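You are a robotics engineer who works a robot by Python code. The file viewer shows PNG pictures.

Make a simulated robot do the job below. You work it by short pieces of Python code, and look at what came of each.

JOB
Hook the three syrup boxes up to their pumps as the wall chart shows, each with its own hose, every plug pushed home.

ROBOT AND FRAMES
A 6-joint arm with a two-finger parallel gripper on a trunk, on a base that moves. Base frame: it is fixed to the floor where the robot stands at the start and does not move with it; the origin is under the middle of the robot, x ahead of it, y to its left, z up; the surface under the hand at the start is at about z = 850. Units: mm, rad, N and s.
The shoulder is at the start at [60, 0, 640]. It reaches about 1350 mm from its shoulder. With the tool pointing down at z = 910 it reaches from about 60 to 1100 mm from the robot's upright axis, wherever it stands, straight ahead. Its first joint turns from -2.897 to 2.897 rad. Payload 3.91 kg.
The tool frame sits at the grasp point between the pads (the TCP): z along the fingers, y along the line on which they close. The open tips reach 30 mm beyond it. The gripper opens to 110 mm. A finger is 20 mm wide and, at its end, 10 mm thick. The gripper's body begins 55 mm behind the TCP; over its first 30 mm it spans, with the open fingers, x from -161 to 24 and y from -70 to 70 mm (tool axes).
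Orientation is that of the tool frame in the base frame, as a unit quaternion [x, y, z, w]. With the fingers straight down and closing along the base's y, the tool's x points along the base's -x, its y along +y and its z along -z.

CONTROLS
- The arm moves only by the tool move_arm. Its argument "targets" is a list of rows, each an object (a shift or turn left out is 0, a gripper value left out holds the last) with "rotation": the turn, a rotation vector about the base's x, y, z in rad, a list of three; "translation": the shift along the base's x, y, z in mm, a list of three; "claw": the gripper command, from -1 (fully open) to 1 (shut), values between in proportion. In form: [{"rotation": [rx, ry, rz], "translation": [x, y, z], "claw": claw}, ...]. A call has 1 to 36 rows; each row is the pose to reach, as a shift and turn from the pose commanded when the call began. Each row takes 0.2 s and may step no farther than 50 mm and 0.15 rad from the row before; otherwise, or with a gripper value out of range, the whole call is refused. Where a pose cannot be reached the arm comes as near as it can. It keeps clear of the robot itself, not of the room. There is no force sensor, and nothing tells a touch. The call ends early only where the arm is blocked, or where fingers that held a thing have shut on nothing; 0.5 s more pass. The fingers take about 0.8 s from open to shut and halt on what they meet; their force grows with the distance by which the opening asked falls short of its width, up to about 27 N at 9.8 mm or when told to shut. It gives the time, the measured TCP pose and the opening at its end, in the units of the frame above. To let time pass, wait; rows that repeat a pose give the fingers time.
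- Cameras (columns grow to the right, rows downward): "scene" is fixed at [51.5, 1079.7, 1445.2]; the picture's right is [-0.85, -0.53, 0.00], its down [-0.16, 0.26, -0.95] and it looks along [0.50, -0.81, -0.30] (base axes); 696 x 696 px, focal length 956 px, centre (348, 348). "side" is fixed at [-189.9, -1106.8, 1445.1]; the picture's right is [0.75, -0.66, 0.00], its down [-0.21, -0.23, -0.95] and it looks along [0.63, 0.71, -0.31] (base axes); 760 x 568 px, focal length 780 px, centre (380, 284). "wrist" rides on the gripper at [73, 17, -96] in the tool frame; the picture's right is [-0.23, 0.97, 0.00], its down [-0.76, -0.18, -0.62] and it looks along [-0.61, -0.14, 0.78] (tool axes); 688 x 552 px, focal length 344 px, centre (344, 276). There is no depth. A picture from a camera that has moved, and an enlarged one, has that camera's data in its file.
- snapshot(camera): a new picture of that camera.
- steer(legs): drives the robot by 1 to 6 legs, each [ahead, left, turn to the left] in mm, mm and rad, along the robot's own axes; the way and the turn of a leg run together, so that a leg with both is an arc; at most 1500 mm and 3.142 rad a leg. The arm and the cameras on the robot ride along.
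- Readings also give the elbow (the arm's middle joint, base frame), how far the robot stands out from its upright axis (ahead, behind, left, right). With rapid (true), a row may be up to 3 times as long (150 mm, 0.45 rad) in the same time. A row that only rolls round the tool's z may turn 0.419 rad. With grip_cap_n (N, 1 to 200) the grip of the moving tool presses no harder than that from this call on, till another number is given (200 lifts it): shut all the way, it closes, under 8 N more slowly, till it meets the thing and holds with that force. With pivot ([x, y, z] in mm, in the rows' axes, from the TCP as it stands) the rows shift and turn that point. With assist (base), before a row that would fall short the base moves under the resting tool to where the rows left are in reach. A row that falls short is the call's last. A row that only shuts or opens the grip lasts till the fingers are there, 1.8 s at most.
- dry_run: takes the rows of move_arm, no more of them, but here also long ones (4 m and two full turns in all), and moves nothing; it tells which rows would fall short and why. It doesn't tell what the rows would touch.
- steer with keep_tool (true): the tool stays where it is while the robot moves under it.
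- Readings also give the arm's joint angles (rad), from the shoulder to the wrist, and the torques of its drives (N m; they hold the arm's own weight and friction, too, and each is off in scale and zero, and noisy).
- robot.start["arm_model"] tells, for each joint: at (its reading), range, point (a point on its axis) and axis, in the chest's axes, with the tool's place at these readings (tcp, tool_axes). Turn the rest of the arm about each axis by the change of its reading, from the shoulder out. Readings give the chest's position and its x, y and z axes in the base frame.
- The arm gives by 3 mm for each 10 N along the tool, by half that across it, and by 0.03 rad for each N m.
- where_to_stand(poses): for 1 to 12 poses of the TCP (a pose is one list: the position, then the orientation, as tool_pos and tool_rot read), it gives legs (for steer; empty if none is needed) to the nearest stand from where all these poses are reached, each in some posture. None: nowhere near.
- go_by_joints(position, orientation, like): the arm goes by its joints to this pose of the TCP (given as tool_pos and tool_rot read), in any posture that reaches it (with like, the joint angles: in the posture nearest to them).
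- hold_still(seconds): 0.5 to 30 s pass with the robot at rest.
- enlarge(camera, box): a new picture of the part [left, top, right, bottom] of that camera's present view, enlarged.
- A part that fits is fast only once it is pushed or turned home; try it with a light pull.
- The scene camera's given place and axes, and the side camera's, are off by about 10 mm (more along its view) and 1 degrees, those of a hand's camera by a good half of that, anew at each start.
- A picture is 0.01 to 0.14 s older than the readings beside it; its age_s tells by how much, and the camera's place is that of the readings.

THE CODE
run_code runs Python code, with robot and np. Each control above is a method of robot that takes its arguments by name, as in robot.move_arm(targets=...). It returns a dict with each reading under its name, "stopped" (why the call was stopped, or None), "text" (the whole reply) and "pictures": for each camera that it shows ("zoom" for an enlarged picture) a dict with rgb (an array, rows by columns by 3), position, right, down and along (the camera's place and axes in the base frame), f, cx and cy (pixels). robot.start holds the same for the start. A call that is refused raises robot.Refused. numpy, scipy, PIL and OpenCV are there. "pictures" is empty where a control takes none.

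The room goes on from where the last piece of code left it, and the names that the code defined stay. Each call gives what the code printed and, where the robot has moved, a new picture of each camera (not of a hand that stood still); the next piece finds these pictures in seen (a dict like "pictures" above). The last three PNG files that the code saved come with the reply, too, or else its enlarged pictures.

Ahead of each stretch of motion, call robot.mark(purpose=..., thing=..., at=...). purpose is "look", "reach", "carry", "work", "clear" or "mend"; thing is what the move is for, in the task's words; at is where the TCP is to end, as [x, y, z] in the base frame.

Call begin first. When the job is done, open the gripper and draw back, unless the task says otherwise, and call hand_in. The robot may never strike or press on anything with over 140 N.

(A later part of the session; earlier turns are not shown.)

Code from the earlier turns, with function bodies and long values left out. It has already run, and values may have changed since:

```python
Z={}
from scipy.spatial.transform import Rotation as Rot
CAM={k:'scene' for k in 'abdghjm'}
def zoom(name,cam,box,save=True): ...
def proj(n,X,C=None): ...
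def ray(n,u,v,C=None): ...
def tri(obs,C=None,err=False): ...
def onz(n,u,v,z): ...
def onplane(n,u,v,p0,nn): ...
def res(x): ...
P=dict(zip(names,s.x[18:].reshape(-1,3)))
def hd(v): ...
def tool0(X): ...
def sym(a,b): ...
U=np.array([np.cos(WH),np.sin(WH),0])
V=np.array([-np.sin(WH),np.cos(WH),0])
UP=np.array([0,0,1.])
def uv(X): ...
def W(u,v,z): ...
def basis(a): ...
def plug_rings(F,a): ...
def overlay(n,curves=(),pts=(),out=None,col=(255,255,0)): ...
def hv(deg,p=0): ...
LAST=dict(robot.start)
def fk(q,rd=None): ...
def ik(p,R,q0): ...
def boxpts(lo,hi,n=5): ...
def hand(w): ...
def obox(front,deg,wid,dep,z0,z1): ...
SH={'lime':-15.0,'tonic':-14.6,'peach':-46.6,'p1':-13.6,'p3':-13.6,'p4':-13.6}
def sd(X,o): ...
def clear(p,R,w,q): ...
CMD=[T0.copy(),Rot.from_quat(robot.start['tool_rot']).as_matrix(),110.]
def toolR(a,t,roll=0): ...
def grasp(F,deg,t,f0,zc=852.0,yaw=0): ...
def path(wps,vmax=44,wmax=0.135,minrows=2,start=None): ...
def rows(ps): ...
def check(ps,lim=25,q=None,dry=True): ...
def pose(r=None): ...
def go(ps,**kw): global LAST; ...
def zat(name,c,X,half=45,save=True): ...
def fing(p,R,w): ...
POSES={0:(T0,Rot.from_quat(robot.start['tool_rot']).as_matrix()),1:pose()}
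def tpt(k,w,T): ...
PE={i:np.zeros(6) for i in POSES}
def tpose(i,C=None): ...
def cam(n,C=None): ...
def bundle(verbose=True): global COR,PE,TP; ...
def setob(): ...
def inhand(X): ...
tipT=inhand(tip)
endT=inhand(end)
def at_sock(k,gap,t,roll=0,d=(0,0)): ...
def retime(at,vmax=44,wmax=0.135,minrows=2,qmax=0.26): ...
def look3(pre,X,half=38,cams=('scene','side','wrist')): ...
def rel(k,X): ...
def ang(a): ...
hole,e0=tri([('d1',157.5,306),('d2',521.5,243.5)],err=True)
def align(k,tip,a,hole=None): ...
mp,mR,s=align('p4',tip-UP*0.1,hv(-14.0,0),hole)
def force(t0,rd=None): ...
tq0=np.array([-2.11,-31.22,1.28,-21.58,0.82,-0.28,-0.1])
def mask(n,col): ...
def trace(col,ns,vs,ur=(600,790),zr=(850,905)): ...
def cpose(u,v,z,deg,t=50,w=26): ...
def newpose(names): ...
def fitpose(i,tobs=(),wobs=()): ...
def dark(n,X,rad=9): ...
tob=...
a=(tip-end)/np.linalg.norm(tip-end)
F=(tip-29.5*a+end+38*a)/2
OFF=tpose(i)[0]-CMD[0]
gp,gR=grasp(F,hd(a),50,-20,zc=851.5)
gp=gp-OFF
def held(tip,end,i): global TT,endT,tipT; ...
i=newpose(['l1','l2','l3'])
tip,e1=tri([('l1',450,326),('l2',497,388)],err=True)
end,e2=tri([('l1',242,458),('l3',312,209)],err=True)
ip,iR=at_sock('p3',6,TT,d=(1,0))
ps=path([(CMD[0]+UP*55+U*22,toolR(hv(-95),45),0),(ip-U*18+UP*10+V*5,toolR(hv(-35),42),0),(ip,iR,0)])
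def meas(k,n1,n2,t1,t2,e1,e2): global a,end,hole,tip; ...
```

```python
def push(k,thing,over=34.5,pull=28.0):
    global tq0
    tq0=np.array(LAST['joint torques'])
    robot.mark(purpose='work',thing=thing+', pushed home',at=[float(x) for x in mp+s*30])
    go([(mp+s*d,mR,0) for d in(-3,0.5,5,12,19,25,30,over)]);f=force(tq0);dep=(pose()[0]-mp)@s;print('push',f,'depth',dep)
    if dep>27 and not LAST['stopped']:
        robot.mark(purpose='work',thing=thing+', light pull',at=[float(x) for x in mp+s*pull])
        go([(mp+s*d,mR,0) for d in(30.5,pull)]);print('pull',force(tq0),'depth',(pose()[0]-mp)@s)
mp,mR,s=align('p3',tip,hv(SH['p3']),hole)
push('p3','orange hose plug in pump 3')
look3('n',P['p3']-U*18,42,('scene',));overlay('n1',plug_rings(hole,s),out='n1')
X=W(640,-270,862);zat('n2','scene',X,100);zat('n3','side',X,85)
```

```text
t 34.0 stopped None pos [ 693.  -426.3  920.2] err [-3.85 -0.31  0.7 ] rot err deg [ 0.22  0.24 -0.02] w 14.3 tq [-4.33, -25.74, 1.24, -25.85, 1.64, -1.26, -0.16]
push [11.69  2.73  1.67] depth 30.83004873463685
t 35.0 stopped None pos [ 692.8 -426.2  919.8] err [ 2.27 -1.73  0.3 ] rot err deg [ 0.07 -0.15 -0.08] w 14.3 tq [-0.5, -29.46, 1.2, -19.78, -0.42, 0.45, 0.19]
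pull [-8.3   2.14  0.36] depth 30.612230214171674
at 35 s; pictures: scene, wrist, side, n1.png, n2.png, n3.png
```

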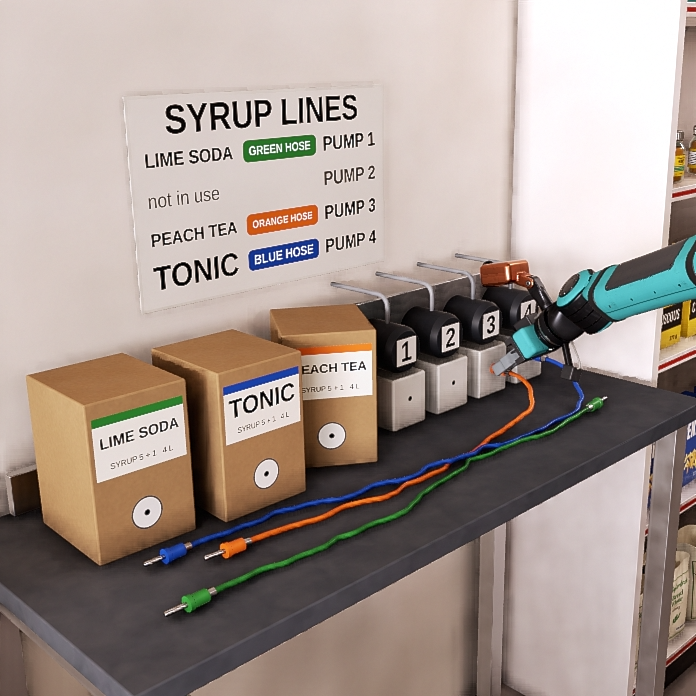

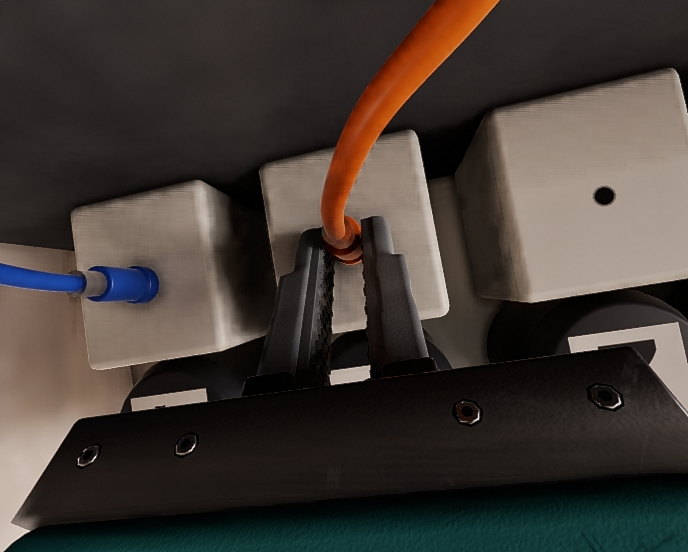

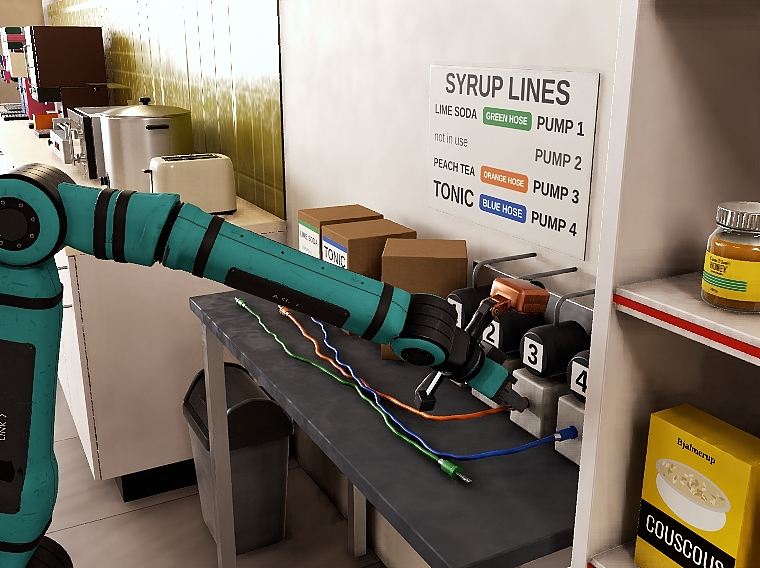

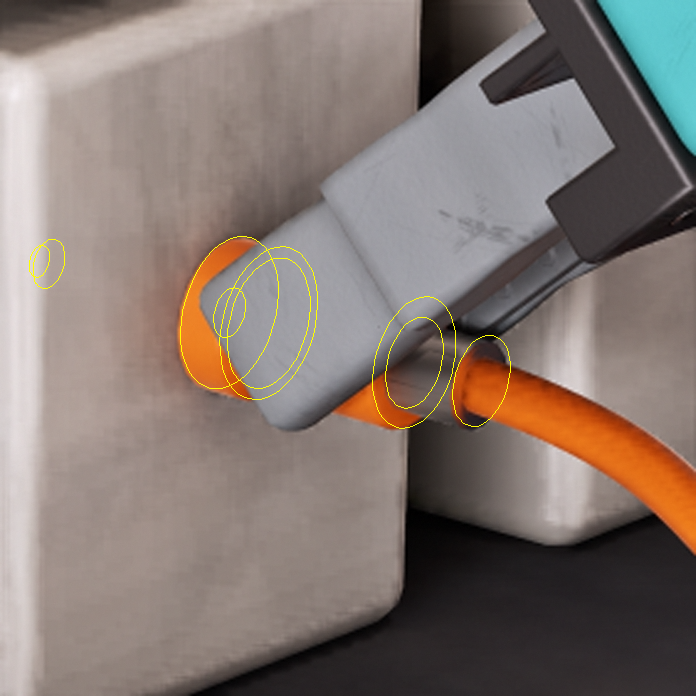

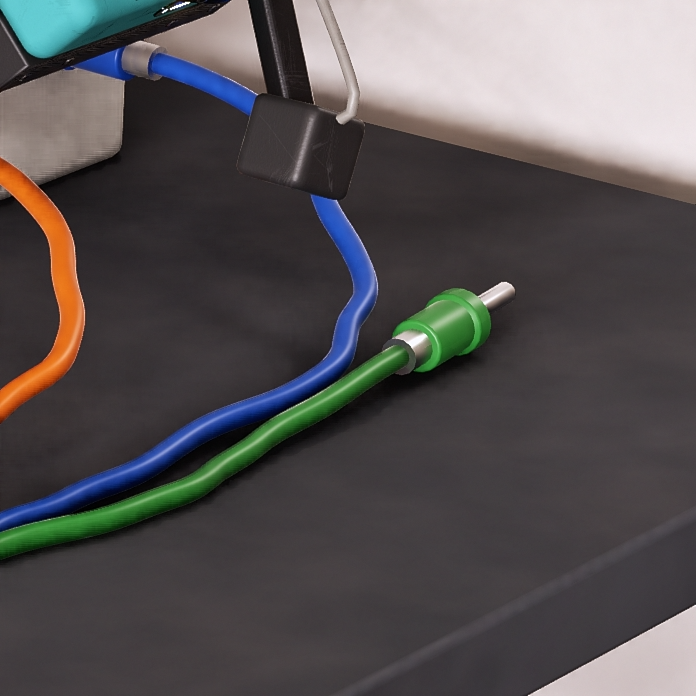

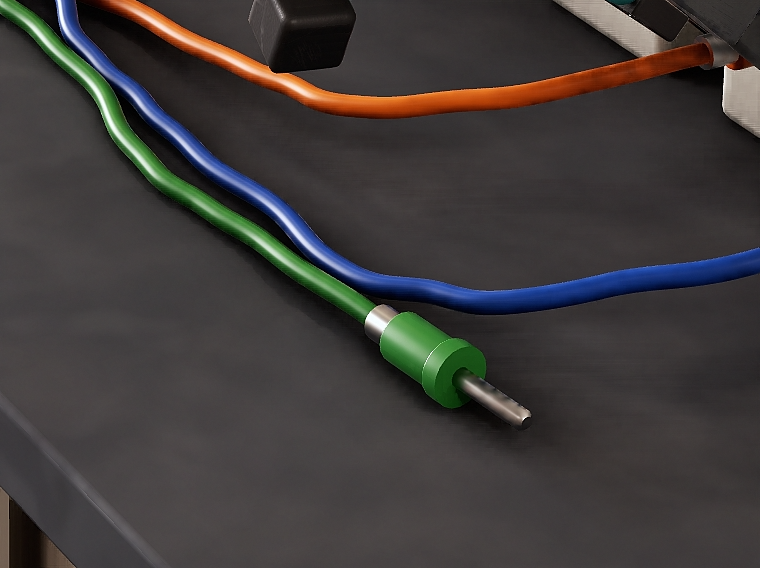

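```python
tip,e1=tri([('n2',508,290),('n3',526,421)],err=True);end,e2=tri([('n2',399,357),('n3',379,321)],err=True)
print(uv(tip),e1,uv(end),e2,ang(tip-end),np.linalg.norm(tip-end))
a=(tip-end)/np.linalg.norm(tip-end);FgR=(tip-29.5*a+end+38*a)/2;hgR=hd(a)
print(trace('b',('n2','n3'),range(-320,-130,12),ur=(630,700),zr=(850,885)))
zat('o1','scene',W(680,430,860),130);zat('o2','side',W(680,430,860),100);zat('o3','scene',W(680,0,860),220)
```

```text
[ 637.54 -350.53  859.48] [0.09, 0.09] [ 631.41 -283.4   858.27] [0.07, 0.07] (np.float64(-98.38), np.float64(1.03)) 67.41583840022126
[[ 675.   -320.    874.5     3.62]
 [ 661.   -308.    869.5     3.49]
 [ 652.5  -296.    866.5     3.36]
 [ 649.   -284.    864.5     3.35]
 [ 642.5  -272.    862.      3.3 ]
 [ 638.5  -260.    860.      3.22]
 [ 630.   -248.    866.      3.5 ]
 [ 638.   -236.    857.5     3.39]
 [ 640.5  -224.    856.      3.57]
 [ 642.5  -212.    855.5     3.66]
 [ 643.   -200.    855.      3.6 ]
 [ 631.   -188.    863.5     3.57]
 [ 635.5  -176.    858.5     3.59]
 [ 640.   -164.    854.      3.53]
 [ 641.   -152.    854.      3.48]
 [ 642.   -140.    853.5     3.3 ]]
at 35 s; pictures: o1.png, o2.png, o3.png
```

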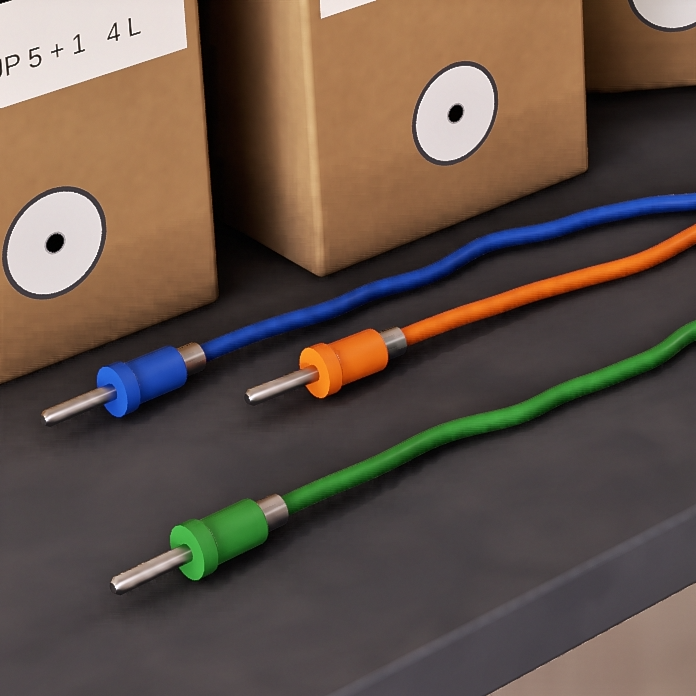

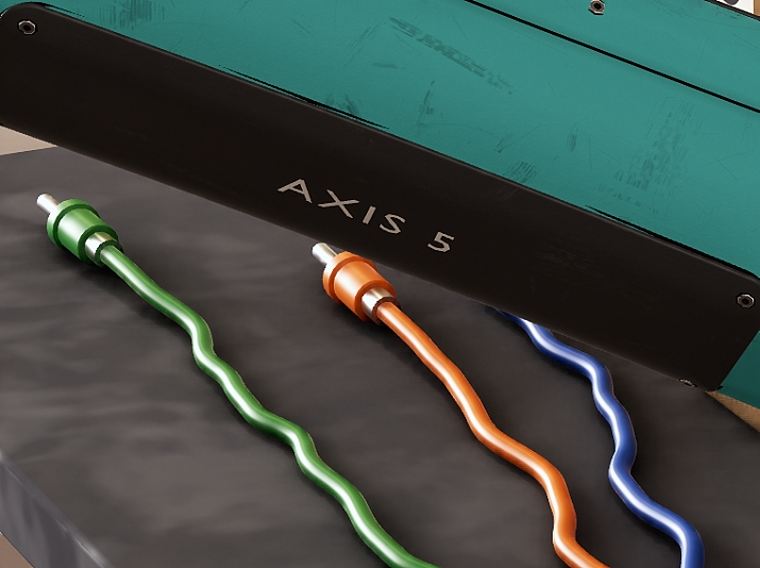

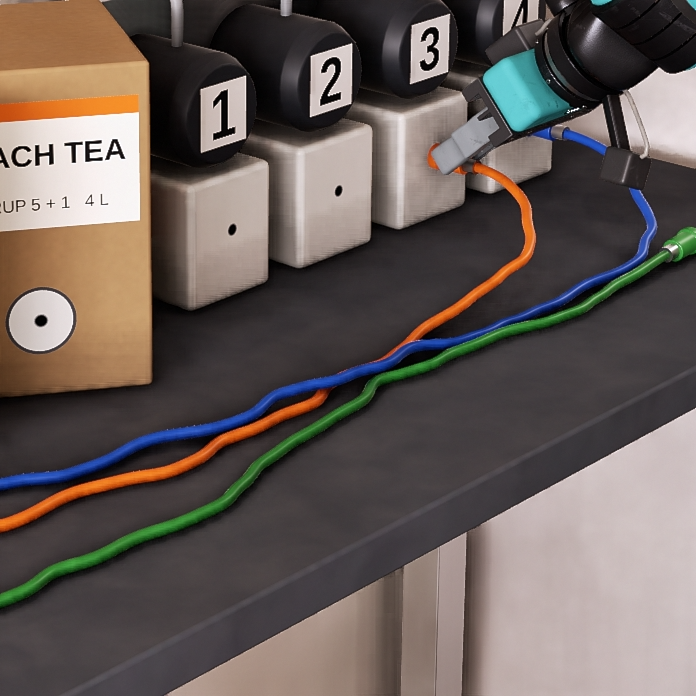

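```python
gp,gR=grasp(FgR,hgR,50,-20,zc=851.3);gp=gp+V*0.6;ag=hv(hgR)
hov=(gp+UP*30+ag*13,gR,25)
rel0=(CMD[0].copy(),CMD[1].copy(),25)
ps=[rel0]+path([(CMD[0]+UP*45-U*20,toolR(hv(-13.5),45),25),(hov[0]+UP*60+U*10,toolR(hv(-85),42),25),hov],start=rel0)
check(ps,30,dry=False)
robot.mark(purpose='clear',thing='orange hose plug in pump 3',at=[float(x) for x in CMD[0]])
go(ps[:1])
robot.mark(purpose='reach',thing='green hose plug, pump end',at=[float(x) for x in gp])
go(ps[1:])
look3('p',FgR+UP*15-ag*10,55)
```

```text
15 rows; close: {('finger', 'pumps'): (9.6, 0)}
 q end [ 0.5   0.03  0.    1.98 -0.99  1.03  1.71] min [ 0.5  -0.04  0.    1.88 -0.99  0.44 -0.99] max [0.68 0.08 0.   1.98 0.75 1.03 1.71] step [0.02 0.03 0.   0.01 0.19 0.09 0.26]
t 35.6 stopped None pos [ 689.6 -425.5  920.3] err [-0.93 -1.03  0.8 ] rot err deg [ 0.1  -0.26 -0.18] w 25.3 tq [0.68, -29.04, 1.79, -21.99, 0.43, -0.43, 0.0]
t 39.1 stopped None pos [ 545.7 -438.1  909.9] err [ 0.59 -0.51  1.66] rot err deg [ 0.    0.09 -0.25] w 25.3 tq [0.39, -25.72, 1.38, -20.71, -1.09, 0.2, -0.02]
at 39 s; pictures: scene, wrist, side, p1.png, p2.png, p3.png
```

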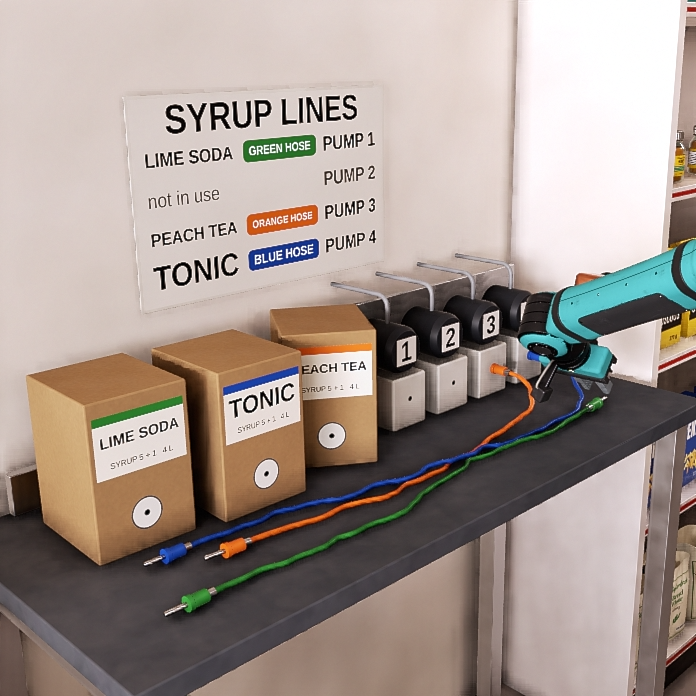

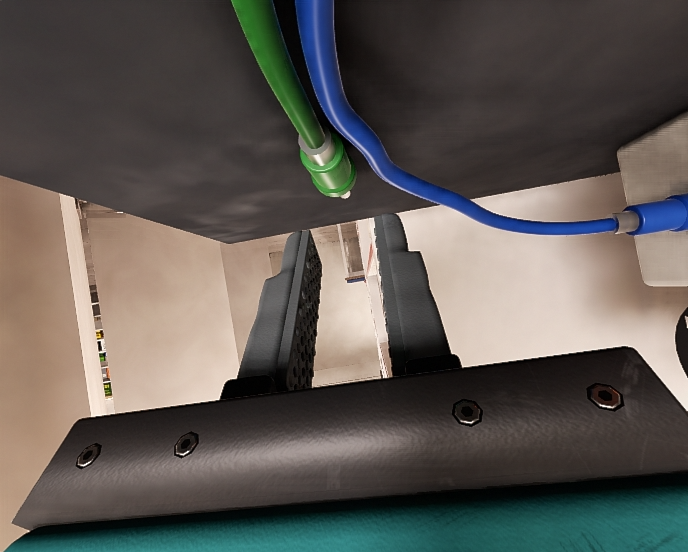

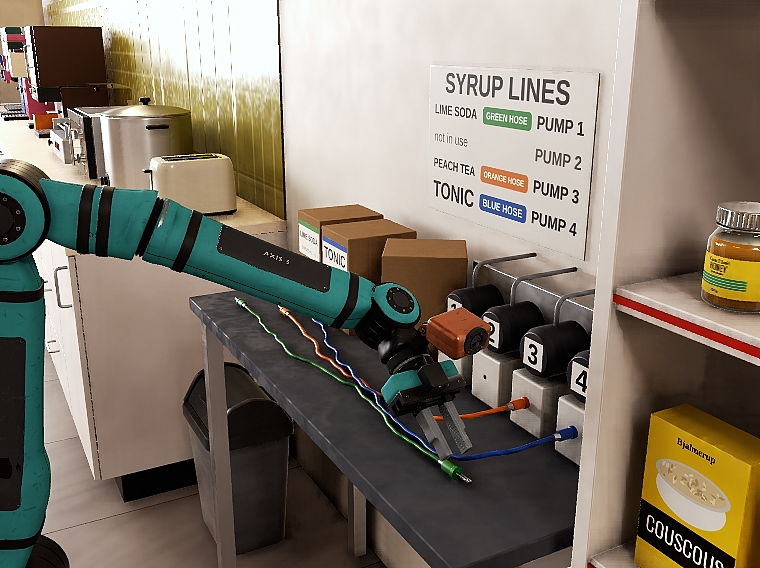

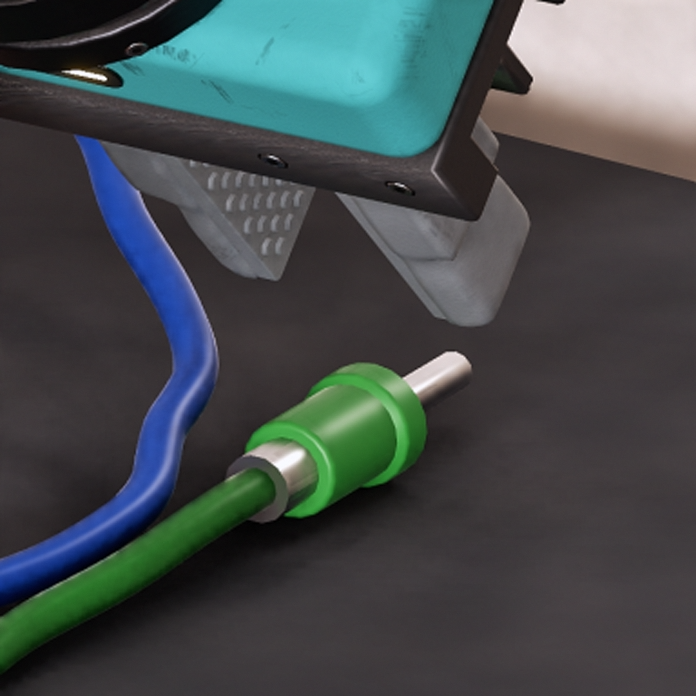

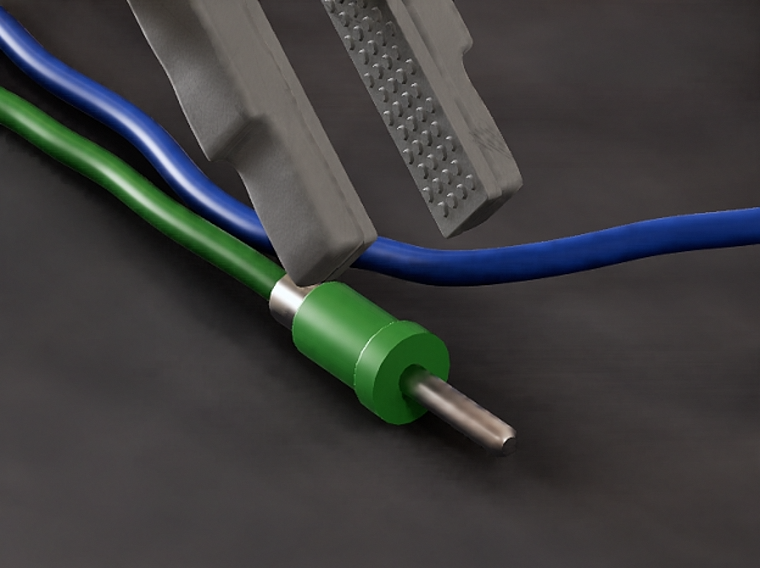

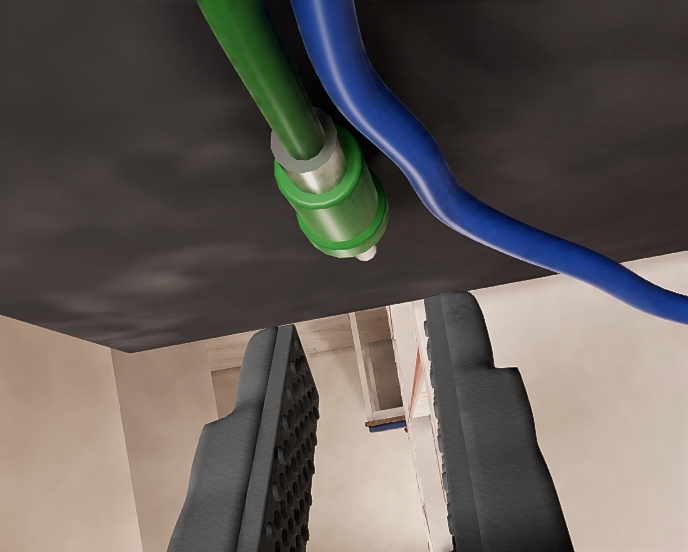

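```python
i=newpose(['p1','p2','p3'])
fitpose(i,[(('si',0,-1),'p1',272,160),(('so',0,-1),'p1',399,188),(('f',1,1),'p1',278,281),(('f',1,1),'p2',446,239),(('f',-1,1),'p2',490,199),(('f',-1,-1),'p2',377,234)],[(end,'p3',304,140),(tip,'p3',368,252)])
OFF=tpose(i)[0]-CMD[0]
gp,gR=grasp(FgR,hgR,50,-20,zc=851.4);gp=gp-OFF
assert np.linalg.norm(OFF)<3
go([(gp+UP*20+ag*13-U*1,gR,25),(gp+UP*9+ag*11-U*1,gR,25),(gp+UP*3+ag*5-U*1,gR,25),(gp,gR,25),(gp,gR,0)])
look3('q',FgR+UP*8-ag*8,55)
```

```text
true-CMD uv [-0.12 -0.44  0.32] [-0.15  0.15 -0.23] res [ 0.42 -0.68  0.42 -0.74  2.66 -1.58 -0.34 -0.93 -0.51 -2.06  0.87  0.49  0.04  3.99 -1.35  2.98]
t 40.7 stopped None pos [ 546.5 -426.4  877.3] err [-0.59 -1.49 -0.73] rot err deg [-0.07  0.09 -0.07] w 14.5 tq [-0.08, -25.89, 0.86, -20.42, -1.02, 0.22, -0.09]
at 44 s; pictures: scene, wrist, side, q1.png, q2.png, q3.png
```

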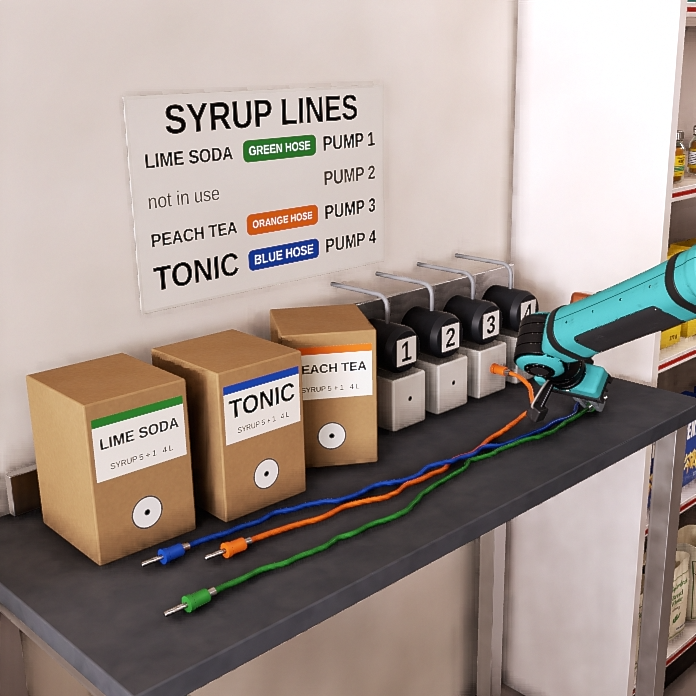

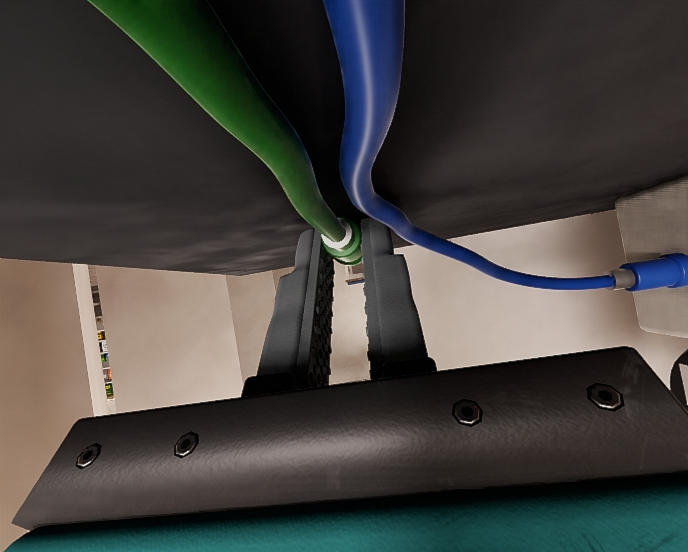

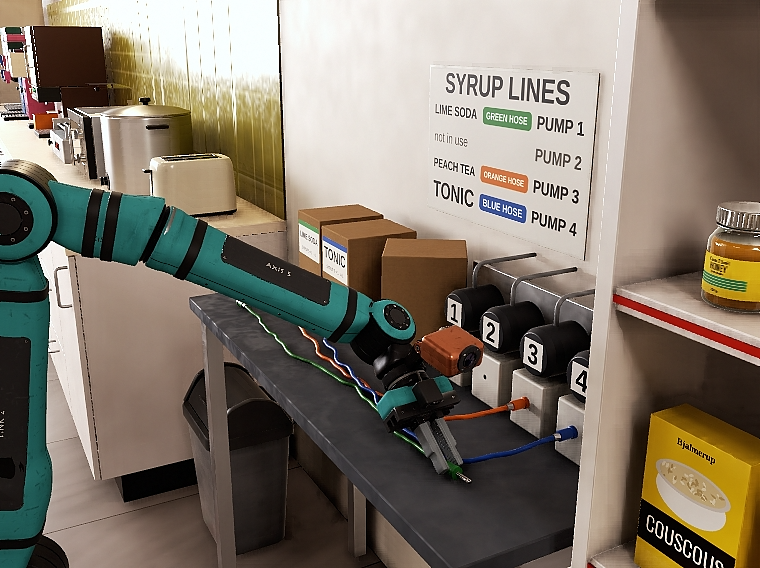

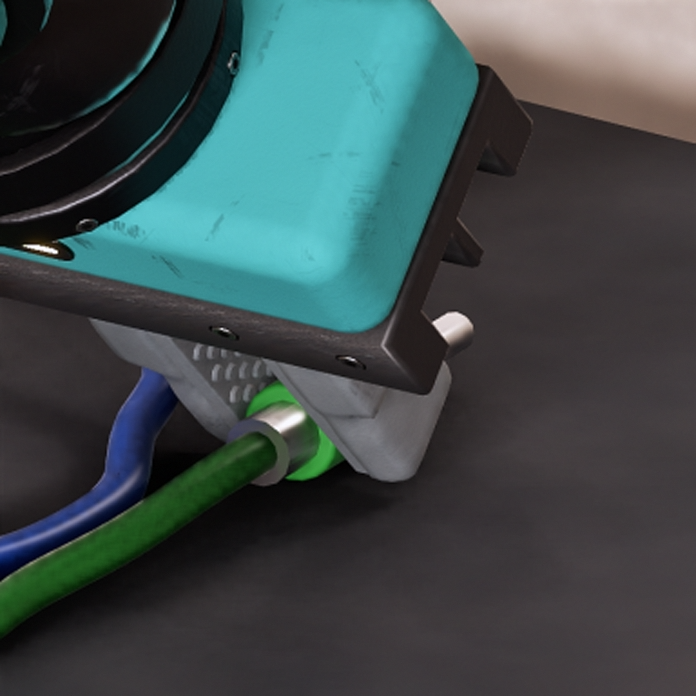

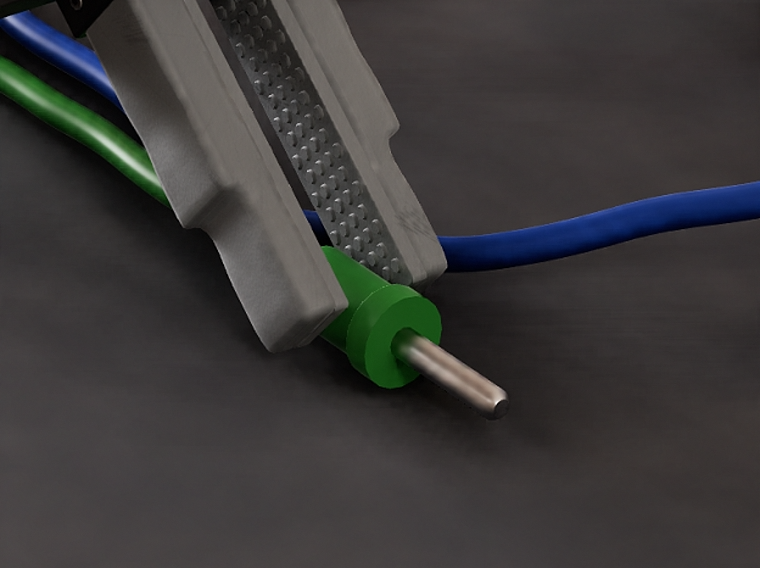

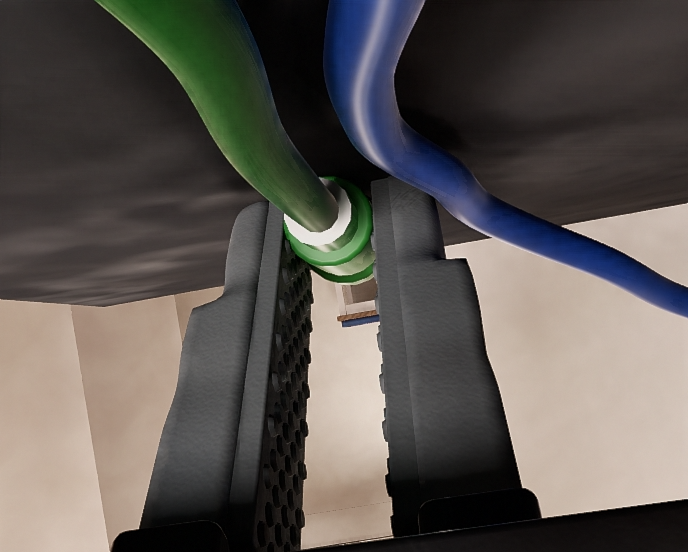

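```python
i=newpose(['q1','q2','q3']);fitpose(i,[(('si',0,-1),'q1',223,332),(('so',0,-1),'q1',350,361),(('f',-1,-1),'q2',348,303)])
tip,e1=tri([('q1',461,326),('q2',502,408)],err=True);end,e2=tri([('q1',258,453),('q3',313,208)],err=True);print(e1,e2,uv(tip),uv(end))
held(tip,end,i)
ip,iR=at_sock('p1',6,TT,d=(1,0))
ps=path([(CMD[0]+UP*85+U*5,toolR(hv(-92),45),0),(W(690,-190,965),toolR(hv(-30),38),0),(ip-U*25+UP*10-V*10,toolR(hv(-13.5),44),0),(ip,iR,0)])
q=check(ps,30,dry=False);print(np.array([uv(p+R@tipT) for p,R,w in ps]))
check([(*at_sock('p1',-30,TT),0)],40,q,False)
robot.mark(purpose='carry',thing='green hose plug to pump 1',at=[float(x) for x in ip])
r=go(ps)
look3('r',P['p1']-U*34,45,('scene','side'))
```

```text
true-CMD uv [-0.17 -0.71  0.2 ] [ 0.04  0.06 -0.04] res [ 0.1   0.14 -0.    0.51  0.27 -0.32]
[0.17, 0.17] [0.34, 0.34] [ 637.36 -351.15  859.62] [ 631.82 -284.26  857.98]
in hand [-28.42  -0.09  62.77] [16.    0.42 12.44] 67.14218179245192
tilt 48.56860171533012
14 rows; close: {('finger', 'table'): (18.9, 0)}
 q end [ 0.32 -0.06  0.    2.05  0.2   0.31 -0.25] min [ 0.32 -0.11  0.    1.98 -0.98  0.31 -0.25] max [0.49 0.03 0.   2.05 0.2  1.   1.7 ] step [0.04 0.03 0.   0.01 0.14 0.07 0.2 ]
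[[ 642.44 -347.94  875.89]
 [ 654.72 -337.62  894.03]
 [ 668.34 -323.05  904.98]
 [ 681.81 -305.87  911.92]
 [ 695.01 -286.29  916.4 ]
 [ 707.85 -264.38  919.11]
 [ 720.3  -240.06  920.4 ]
 [ 732.36 -213.25  920.44]
 [ 744.1  -183.64  919.28]
 [ 755.7  -150.82  916.89]
 [ 767.65 -113.87  913.04]
 [ 781.4   -71.15  907.16]
 [ 793.71  -41.06  901.82]
 [ 803.43  -30.01  899.02]]
1 rows; close: {('finger', 'pumps'): (7.0, 0), ('copper', 'pumps'): (30.6, 0), ('copper', 'pipes'): (32.6, 0)}
 q end [ 0.32 -0.    0.    1.99  0.19  0.32 -0.24] min [ 0.32 -0.    0.    1.99  0.19  0.32 -0.24] max [ 0.32 -0.    0.    1.99  0.19  0.32 -0.24] step 
t 48.1 stopped None pos [ 710.2 -203.   921. ] err [ 0.41 -0.29  1.75] rot err deg [-0.26 -0.19 -0.22] w 14.5 tq [-0.23, -20.31, 1.82, -22.1, 0.13, -1.07, -0.04]
at 48 s; pictures: scene, wrist, side, r1.png, r2.png
```

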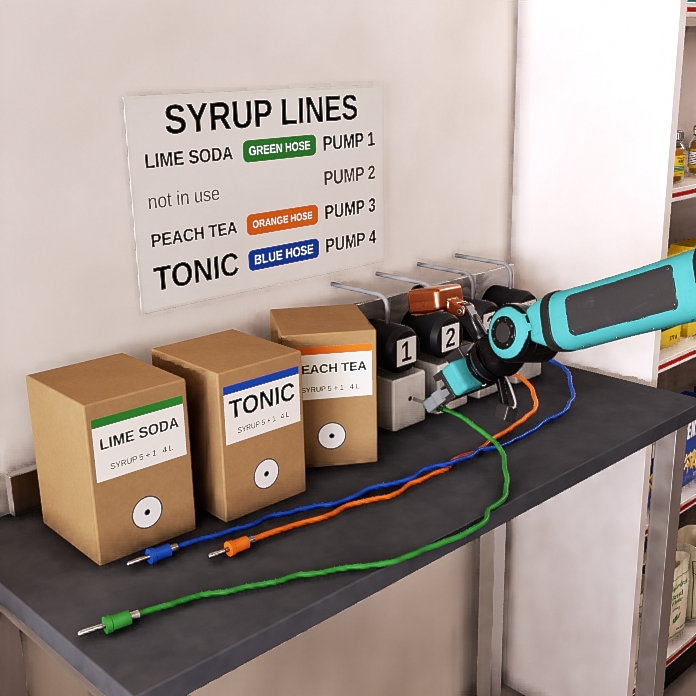

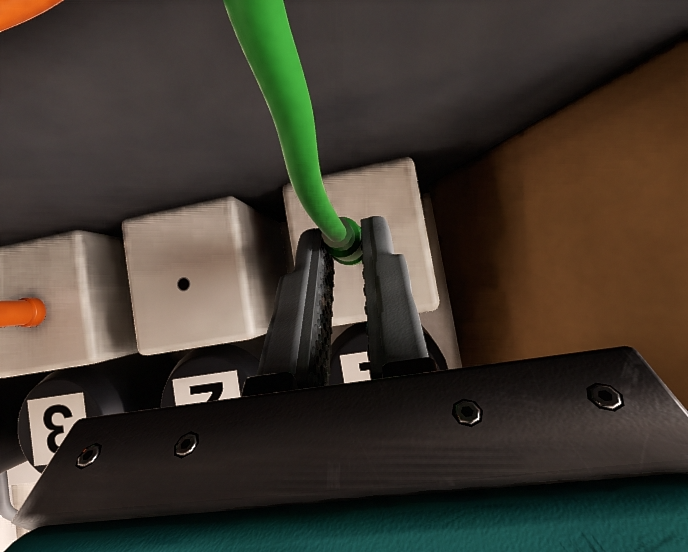

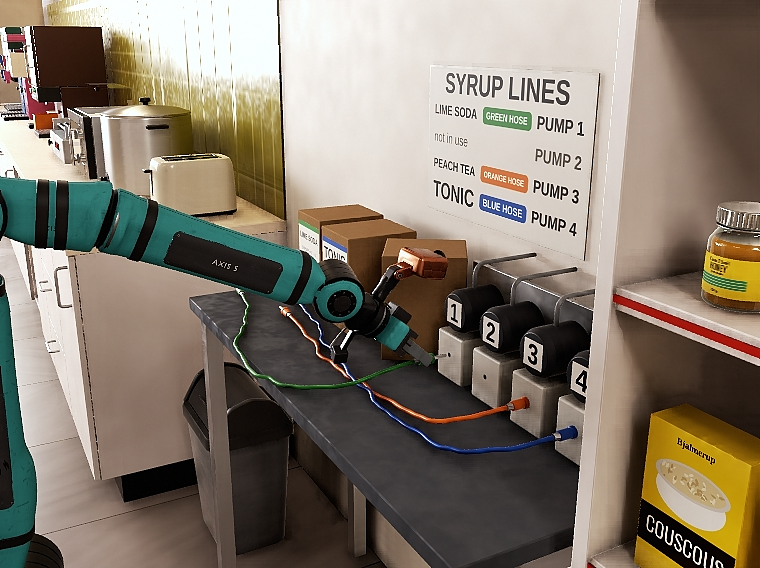

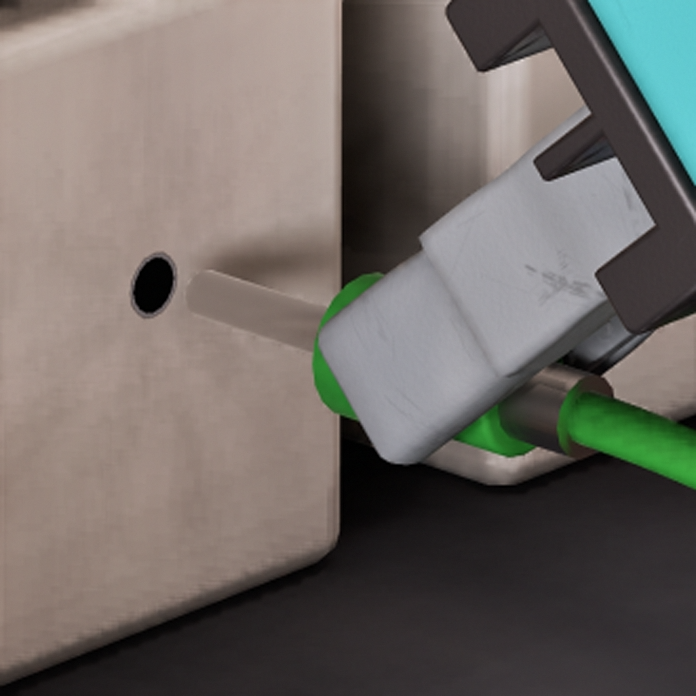

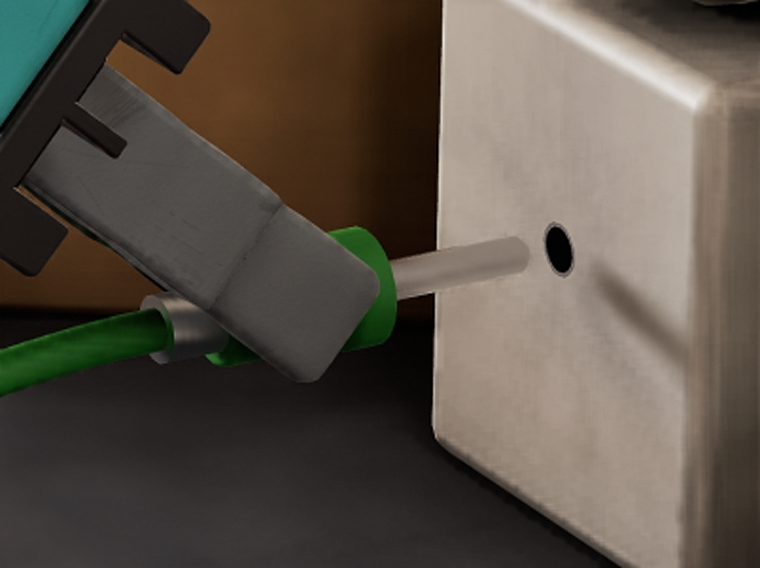

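```python
meas('p1','r1','r2',(197,291),(523,254),(586,416),(157,329))
```

```text
hole [ 0.14 -0.3  -0.06] [0.0, 0.0] tip [-7.1  -0.8   0.85] [0.01, 0.01] end [-74.57   0.03   1.28] [0.05, 0.05] (np.float64(-14.2), np.float64(-0.37))
at 48 s; pictures: ov_r1.png, ov_r2.png
```

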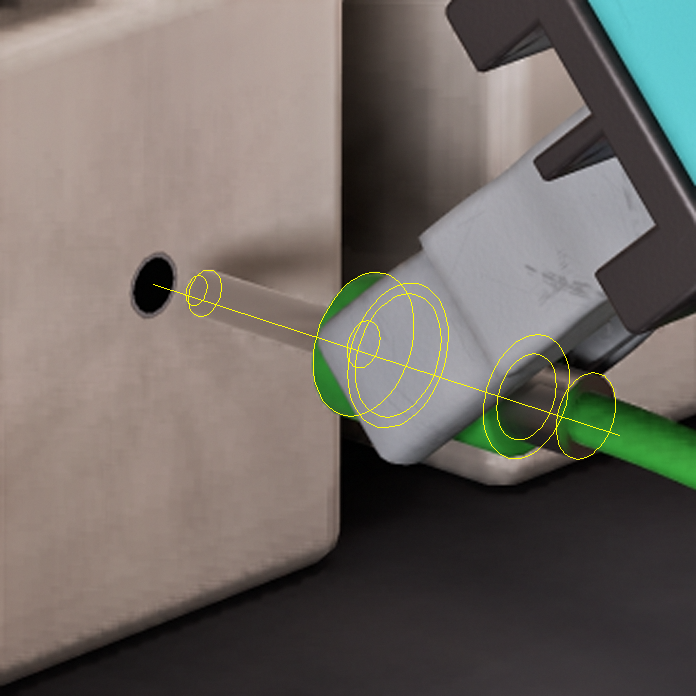

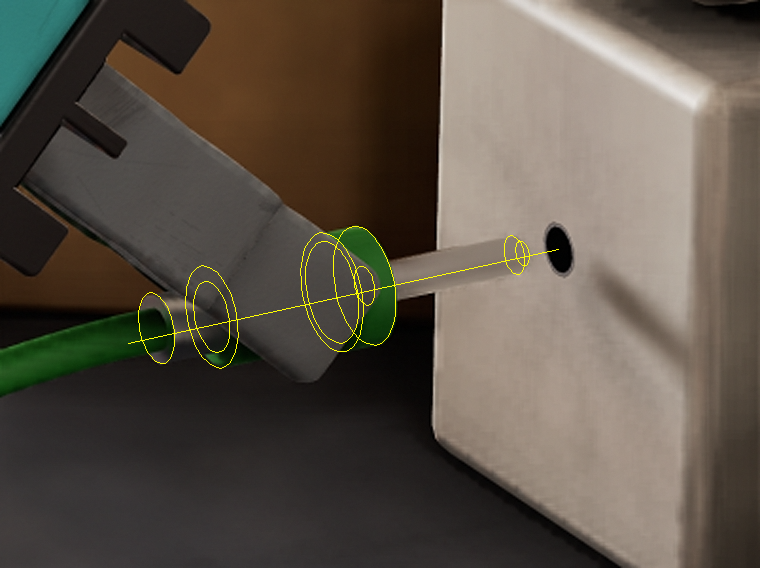

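```python
mp,mR,s=align('p1',tip,hv(-14.0,-0.2),hole)
push('p1','green hose plug in pump 1')
look3('s',P['p1']-U*18,42,('scene',));overlay('s1',plug_rings(hole,s),out='s1')
zat('s2','scene',W(665,540,860),125);zat('s3','side',W(660,500,860),110)
```

```text
t 50.2 stopped None pos [ 745.2 -213.4  918.1] err [-5.09 -0.91 -0.02] rot err deg [-0.03  0.54 -0.15] w 14.5 tq [-1.76, -18.36, 0.83, -26.09, 0.36, -3.0, -0.09]
push [11.52  1.12  0.94] depth 29.766749687616784
t 50.9 stopped None pos [ 745.  -213.3  917.7] err [ 1.04 -2.32 -0.42] rot err deg [-0.18  0.15 -0.2 ] w 14.5 tq [-0.33, -23.94, 1.29, -19.17, 0.09, -0.32, -0.07]
pull [-7.54  0.05  1.1 ] depth 29.54893116715162
at 51 s; pictures: scene, wrist, side, s1.png, s2.png, s3.png
```

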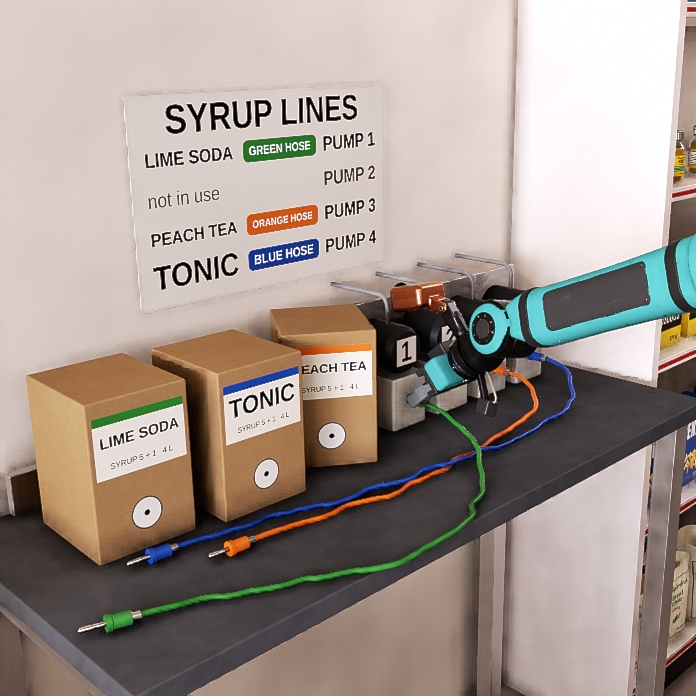

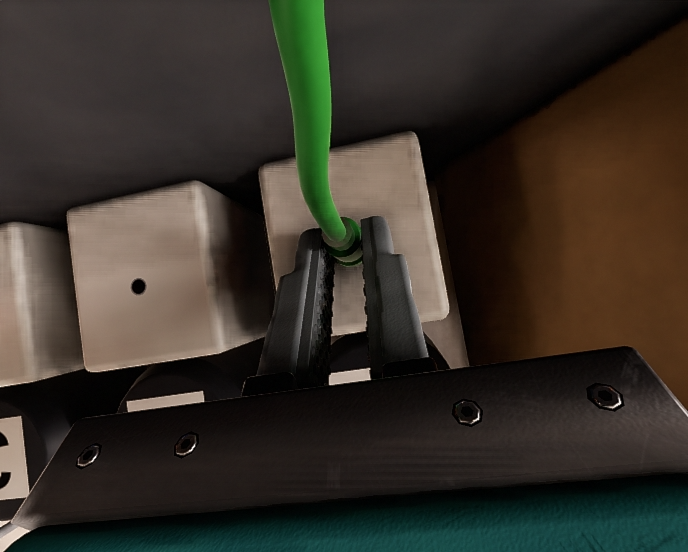

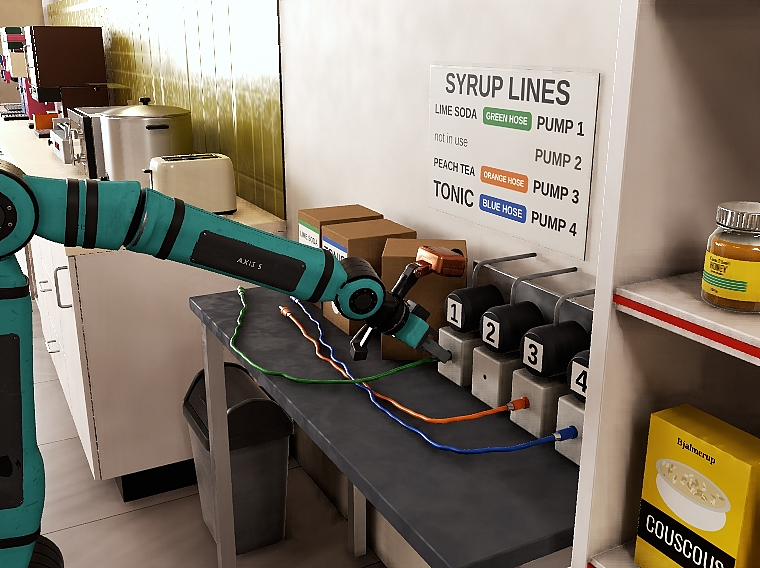

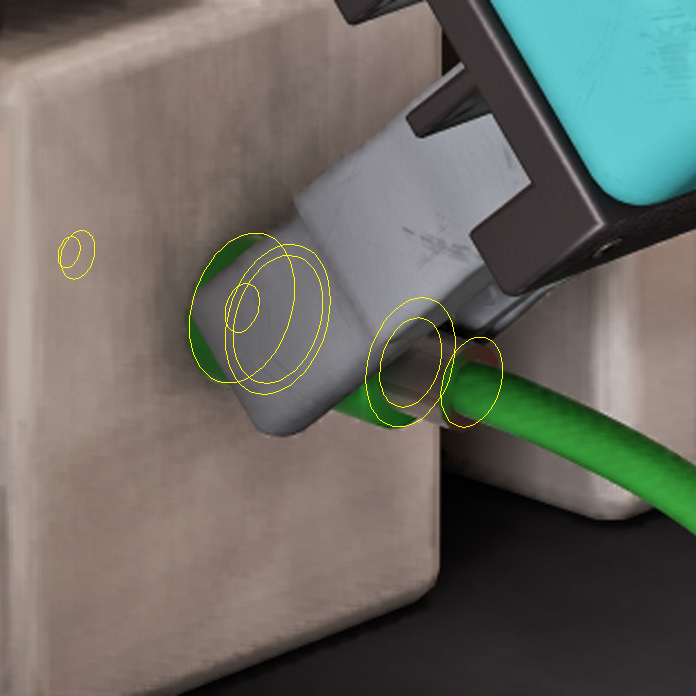

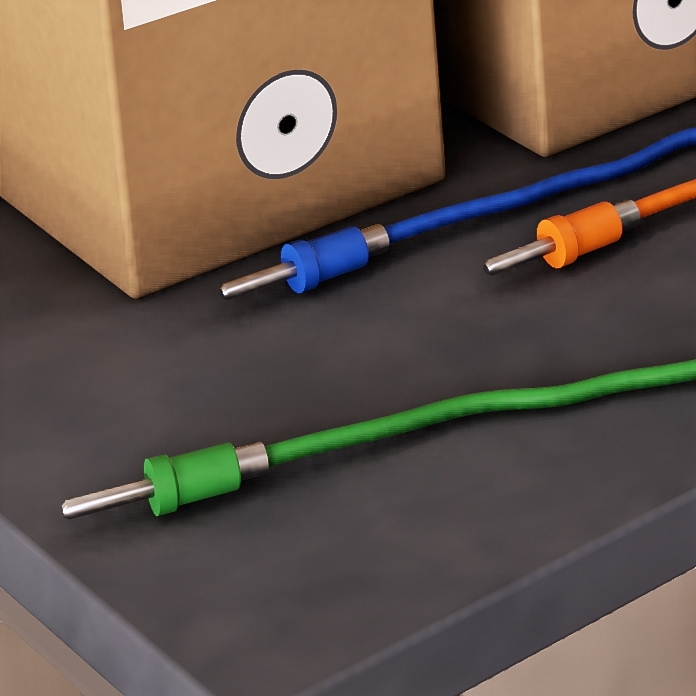

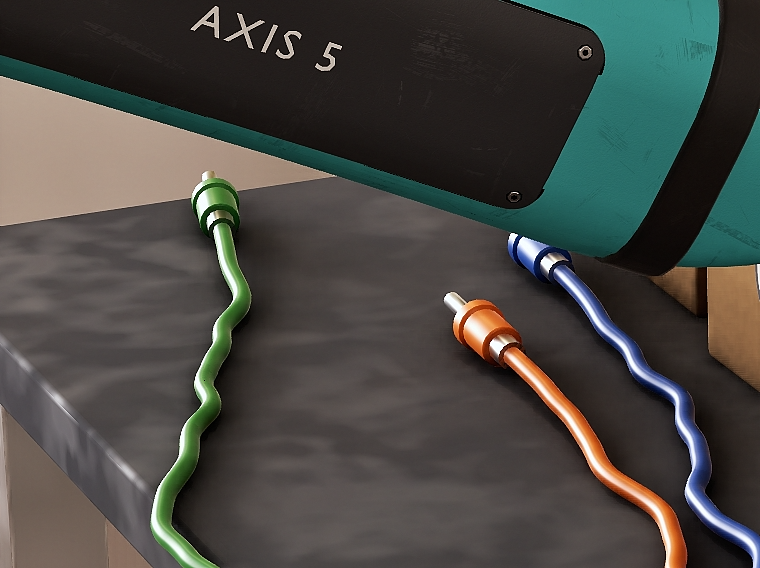

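```python
def plug2(t,e):
    tip,e1=tri(t,err=True) if len(t)>1 else (onz(*t[0],859.6),0);end,e2=tri(e,err=True) if len(e)>1 else (onz(*e[0],858.3),0)
    a=(tip-end)/np.linalg.norm(tip-end);print('tip',uv(tip),e1,'end',uv(end),e2,ang(a),round(np.linalg.norm(tip-end),1));return (tip-29.5*a+end+38*a)/2,hd(a)
FoL,hoL=plug2([('s2',489,267),('s3',450,298)],[('s2',631,211),('s3',510,353)])
FgL,hgL=plug2([('s2',66,510),('s3',208,176)],[('s2',263,456),('s3',221,227)])
FbL,hbL=plug2([('s2',224,291)],[('s2',381,237),('s3',561,269)])
i=newpose(['t1','t2','t3']);PE[i][:3]=mp+s*29.6-POSES[i][0];p,R=tpose(i);H=hand(15)
zat('t1','scene',p+R@[-30,0,-90],135,False);zat('t2','side',p+R@[-130,0,-90],60,False);zat('t3','side',p+R@[79,18,-111],40,False)
for n in('t1','t2','t3'): overlay(n,pts=p+np.r_[H['copper'][np.abs(H['copper'][:,1])>32],H['cam']]@R.T)
```

```text
tip [676.74 470.39 860.2 ] [0.0, 0.0] end [674.72 404.44 859.07] [0.05, 0.05] (np.float64(74.64), np.float64(0.99)) 66.0
tip [644.75 662.71 860.26] [0.13, 0.13] end [628.4  598.4  858.99] [0.31, 0.31] (np.float64(62.14), np.float64(1.09)) 66.4
tip [733.55 550.13 859.6 ] 0 end [728.3  484.61 858.97] [0.5, 0.5] (np.float64(71.82), np.float64(0.55)) 65.7
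at 51 s; pictures: ov_t1.png, ov_t2.png, ov_t3.png
```

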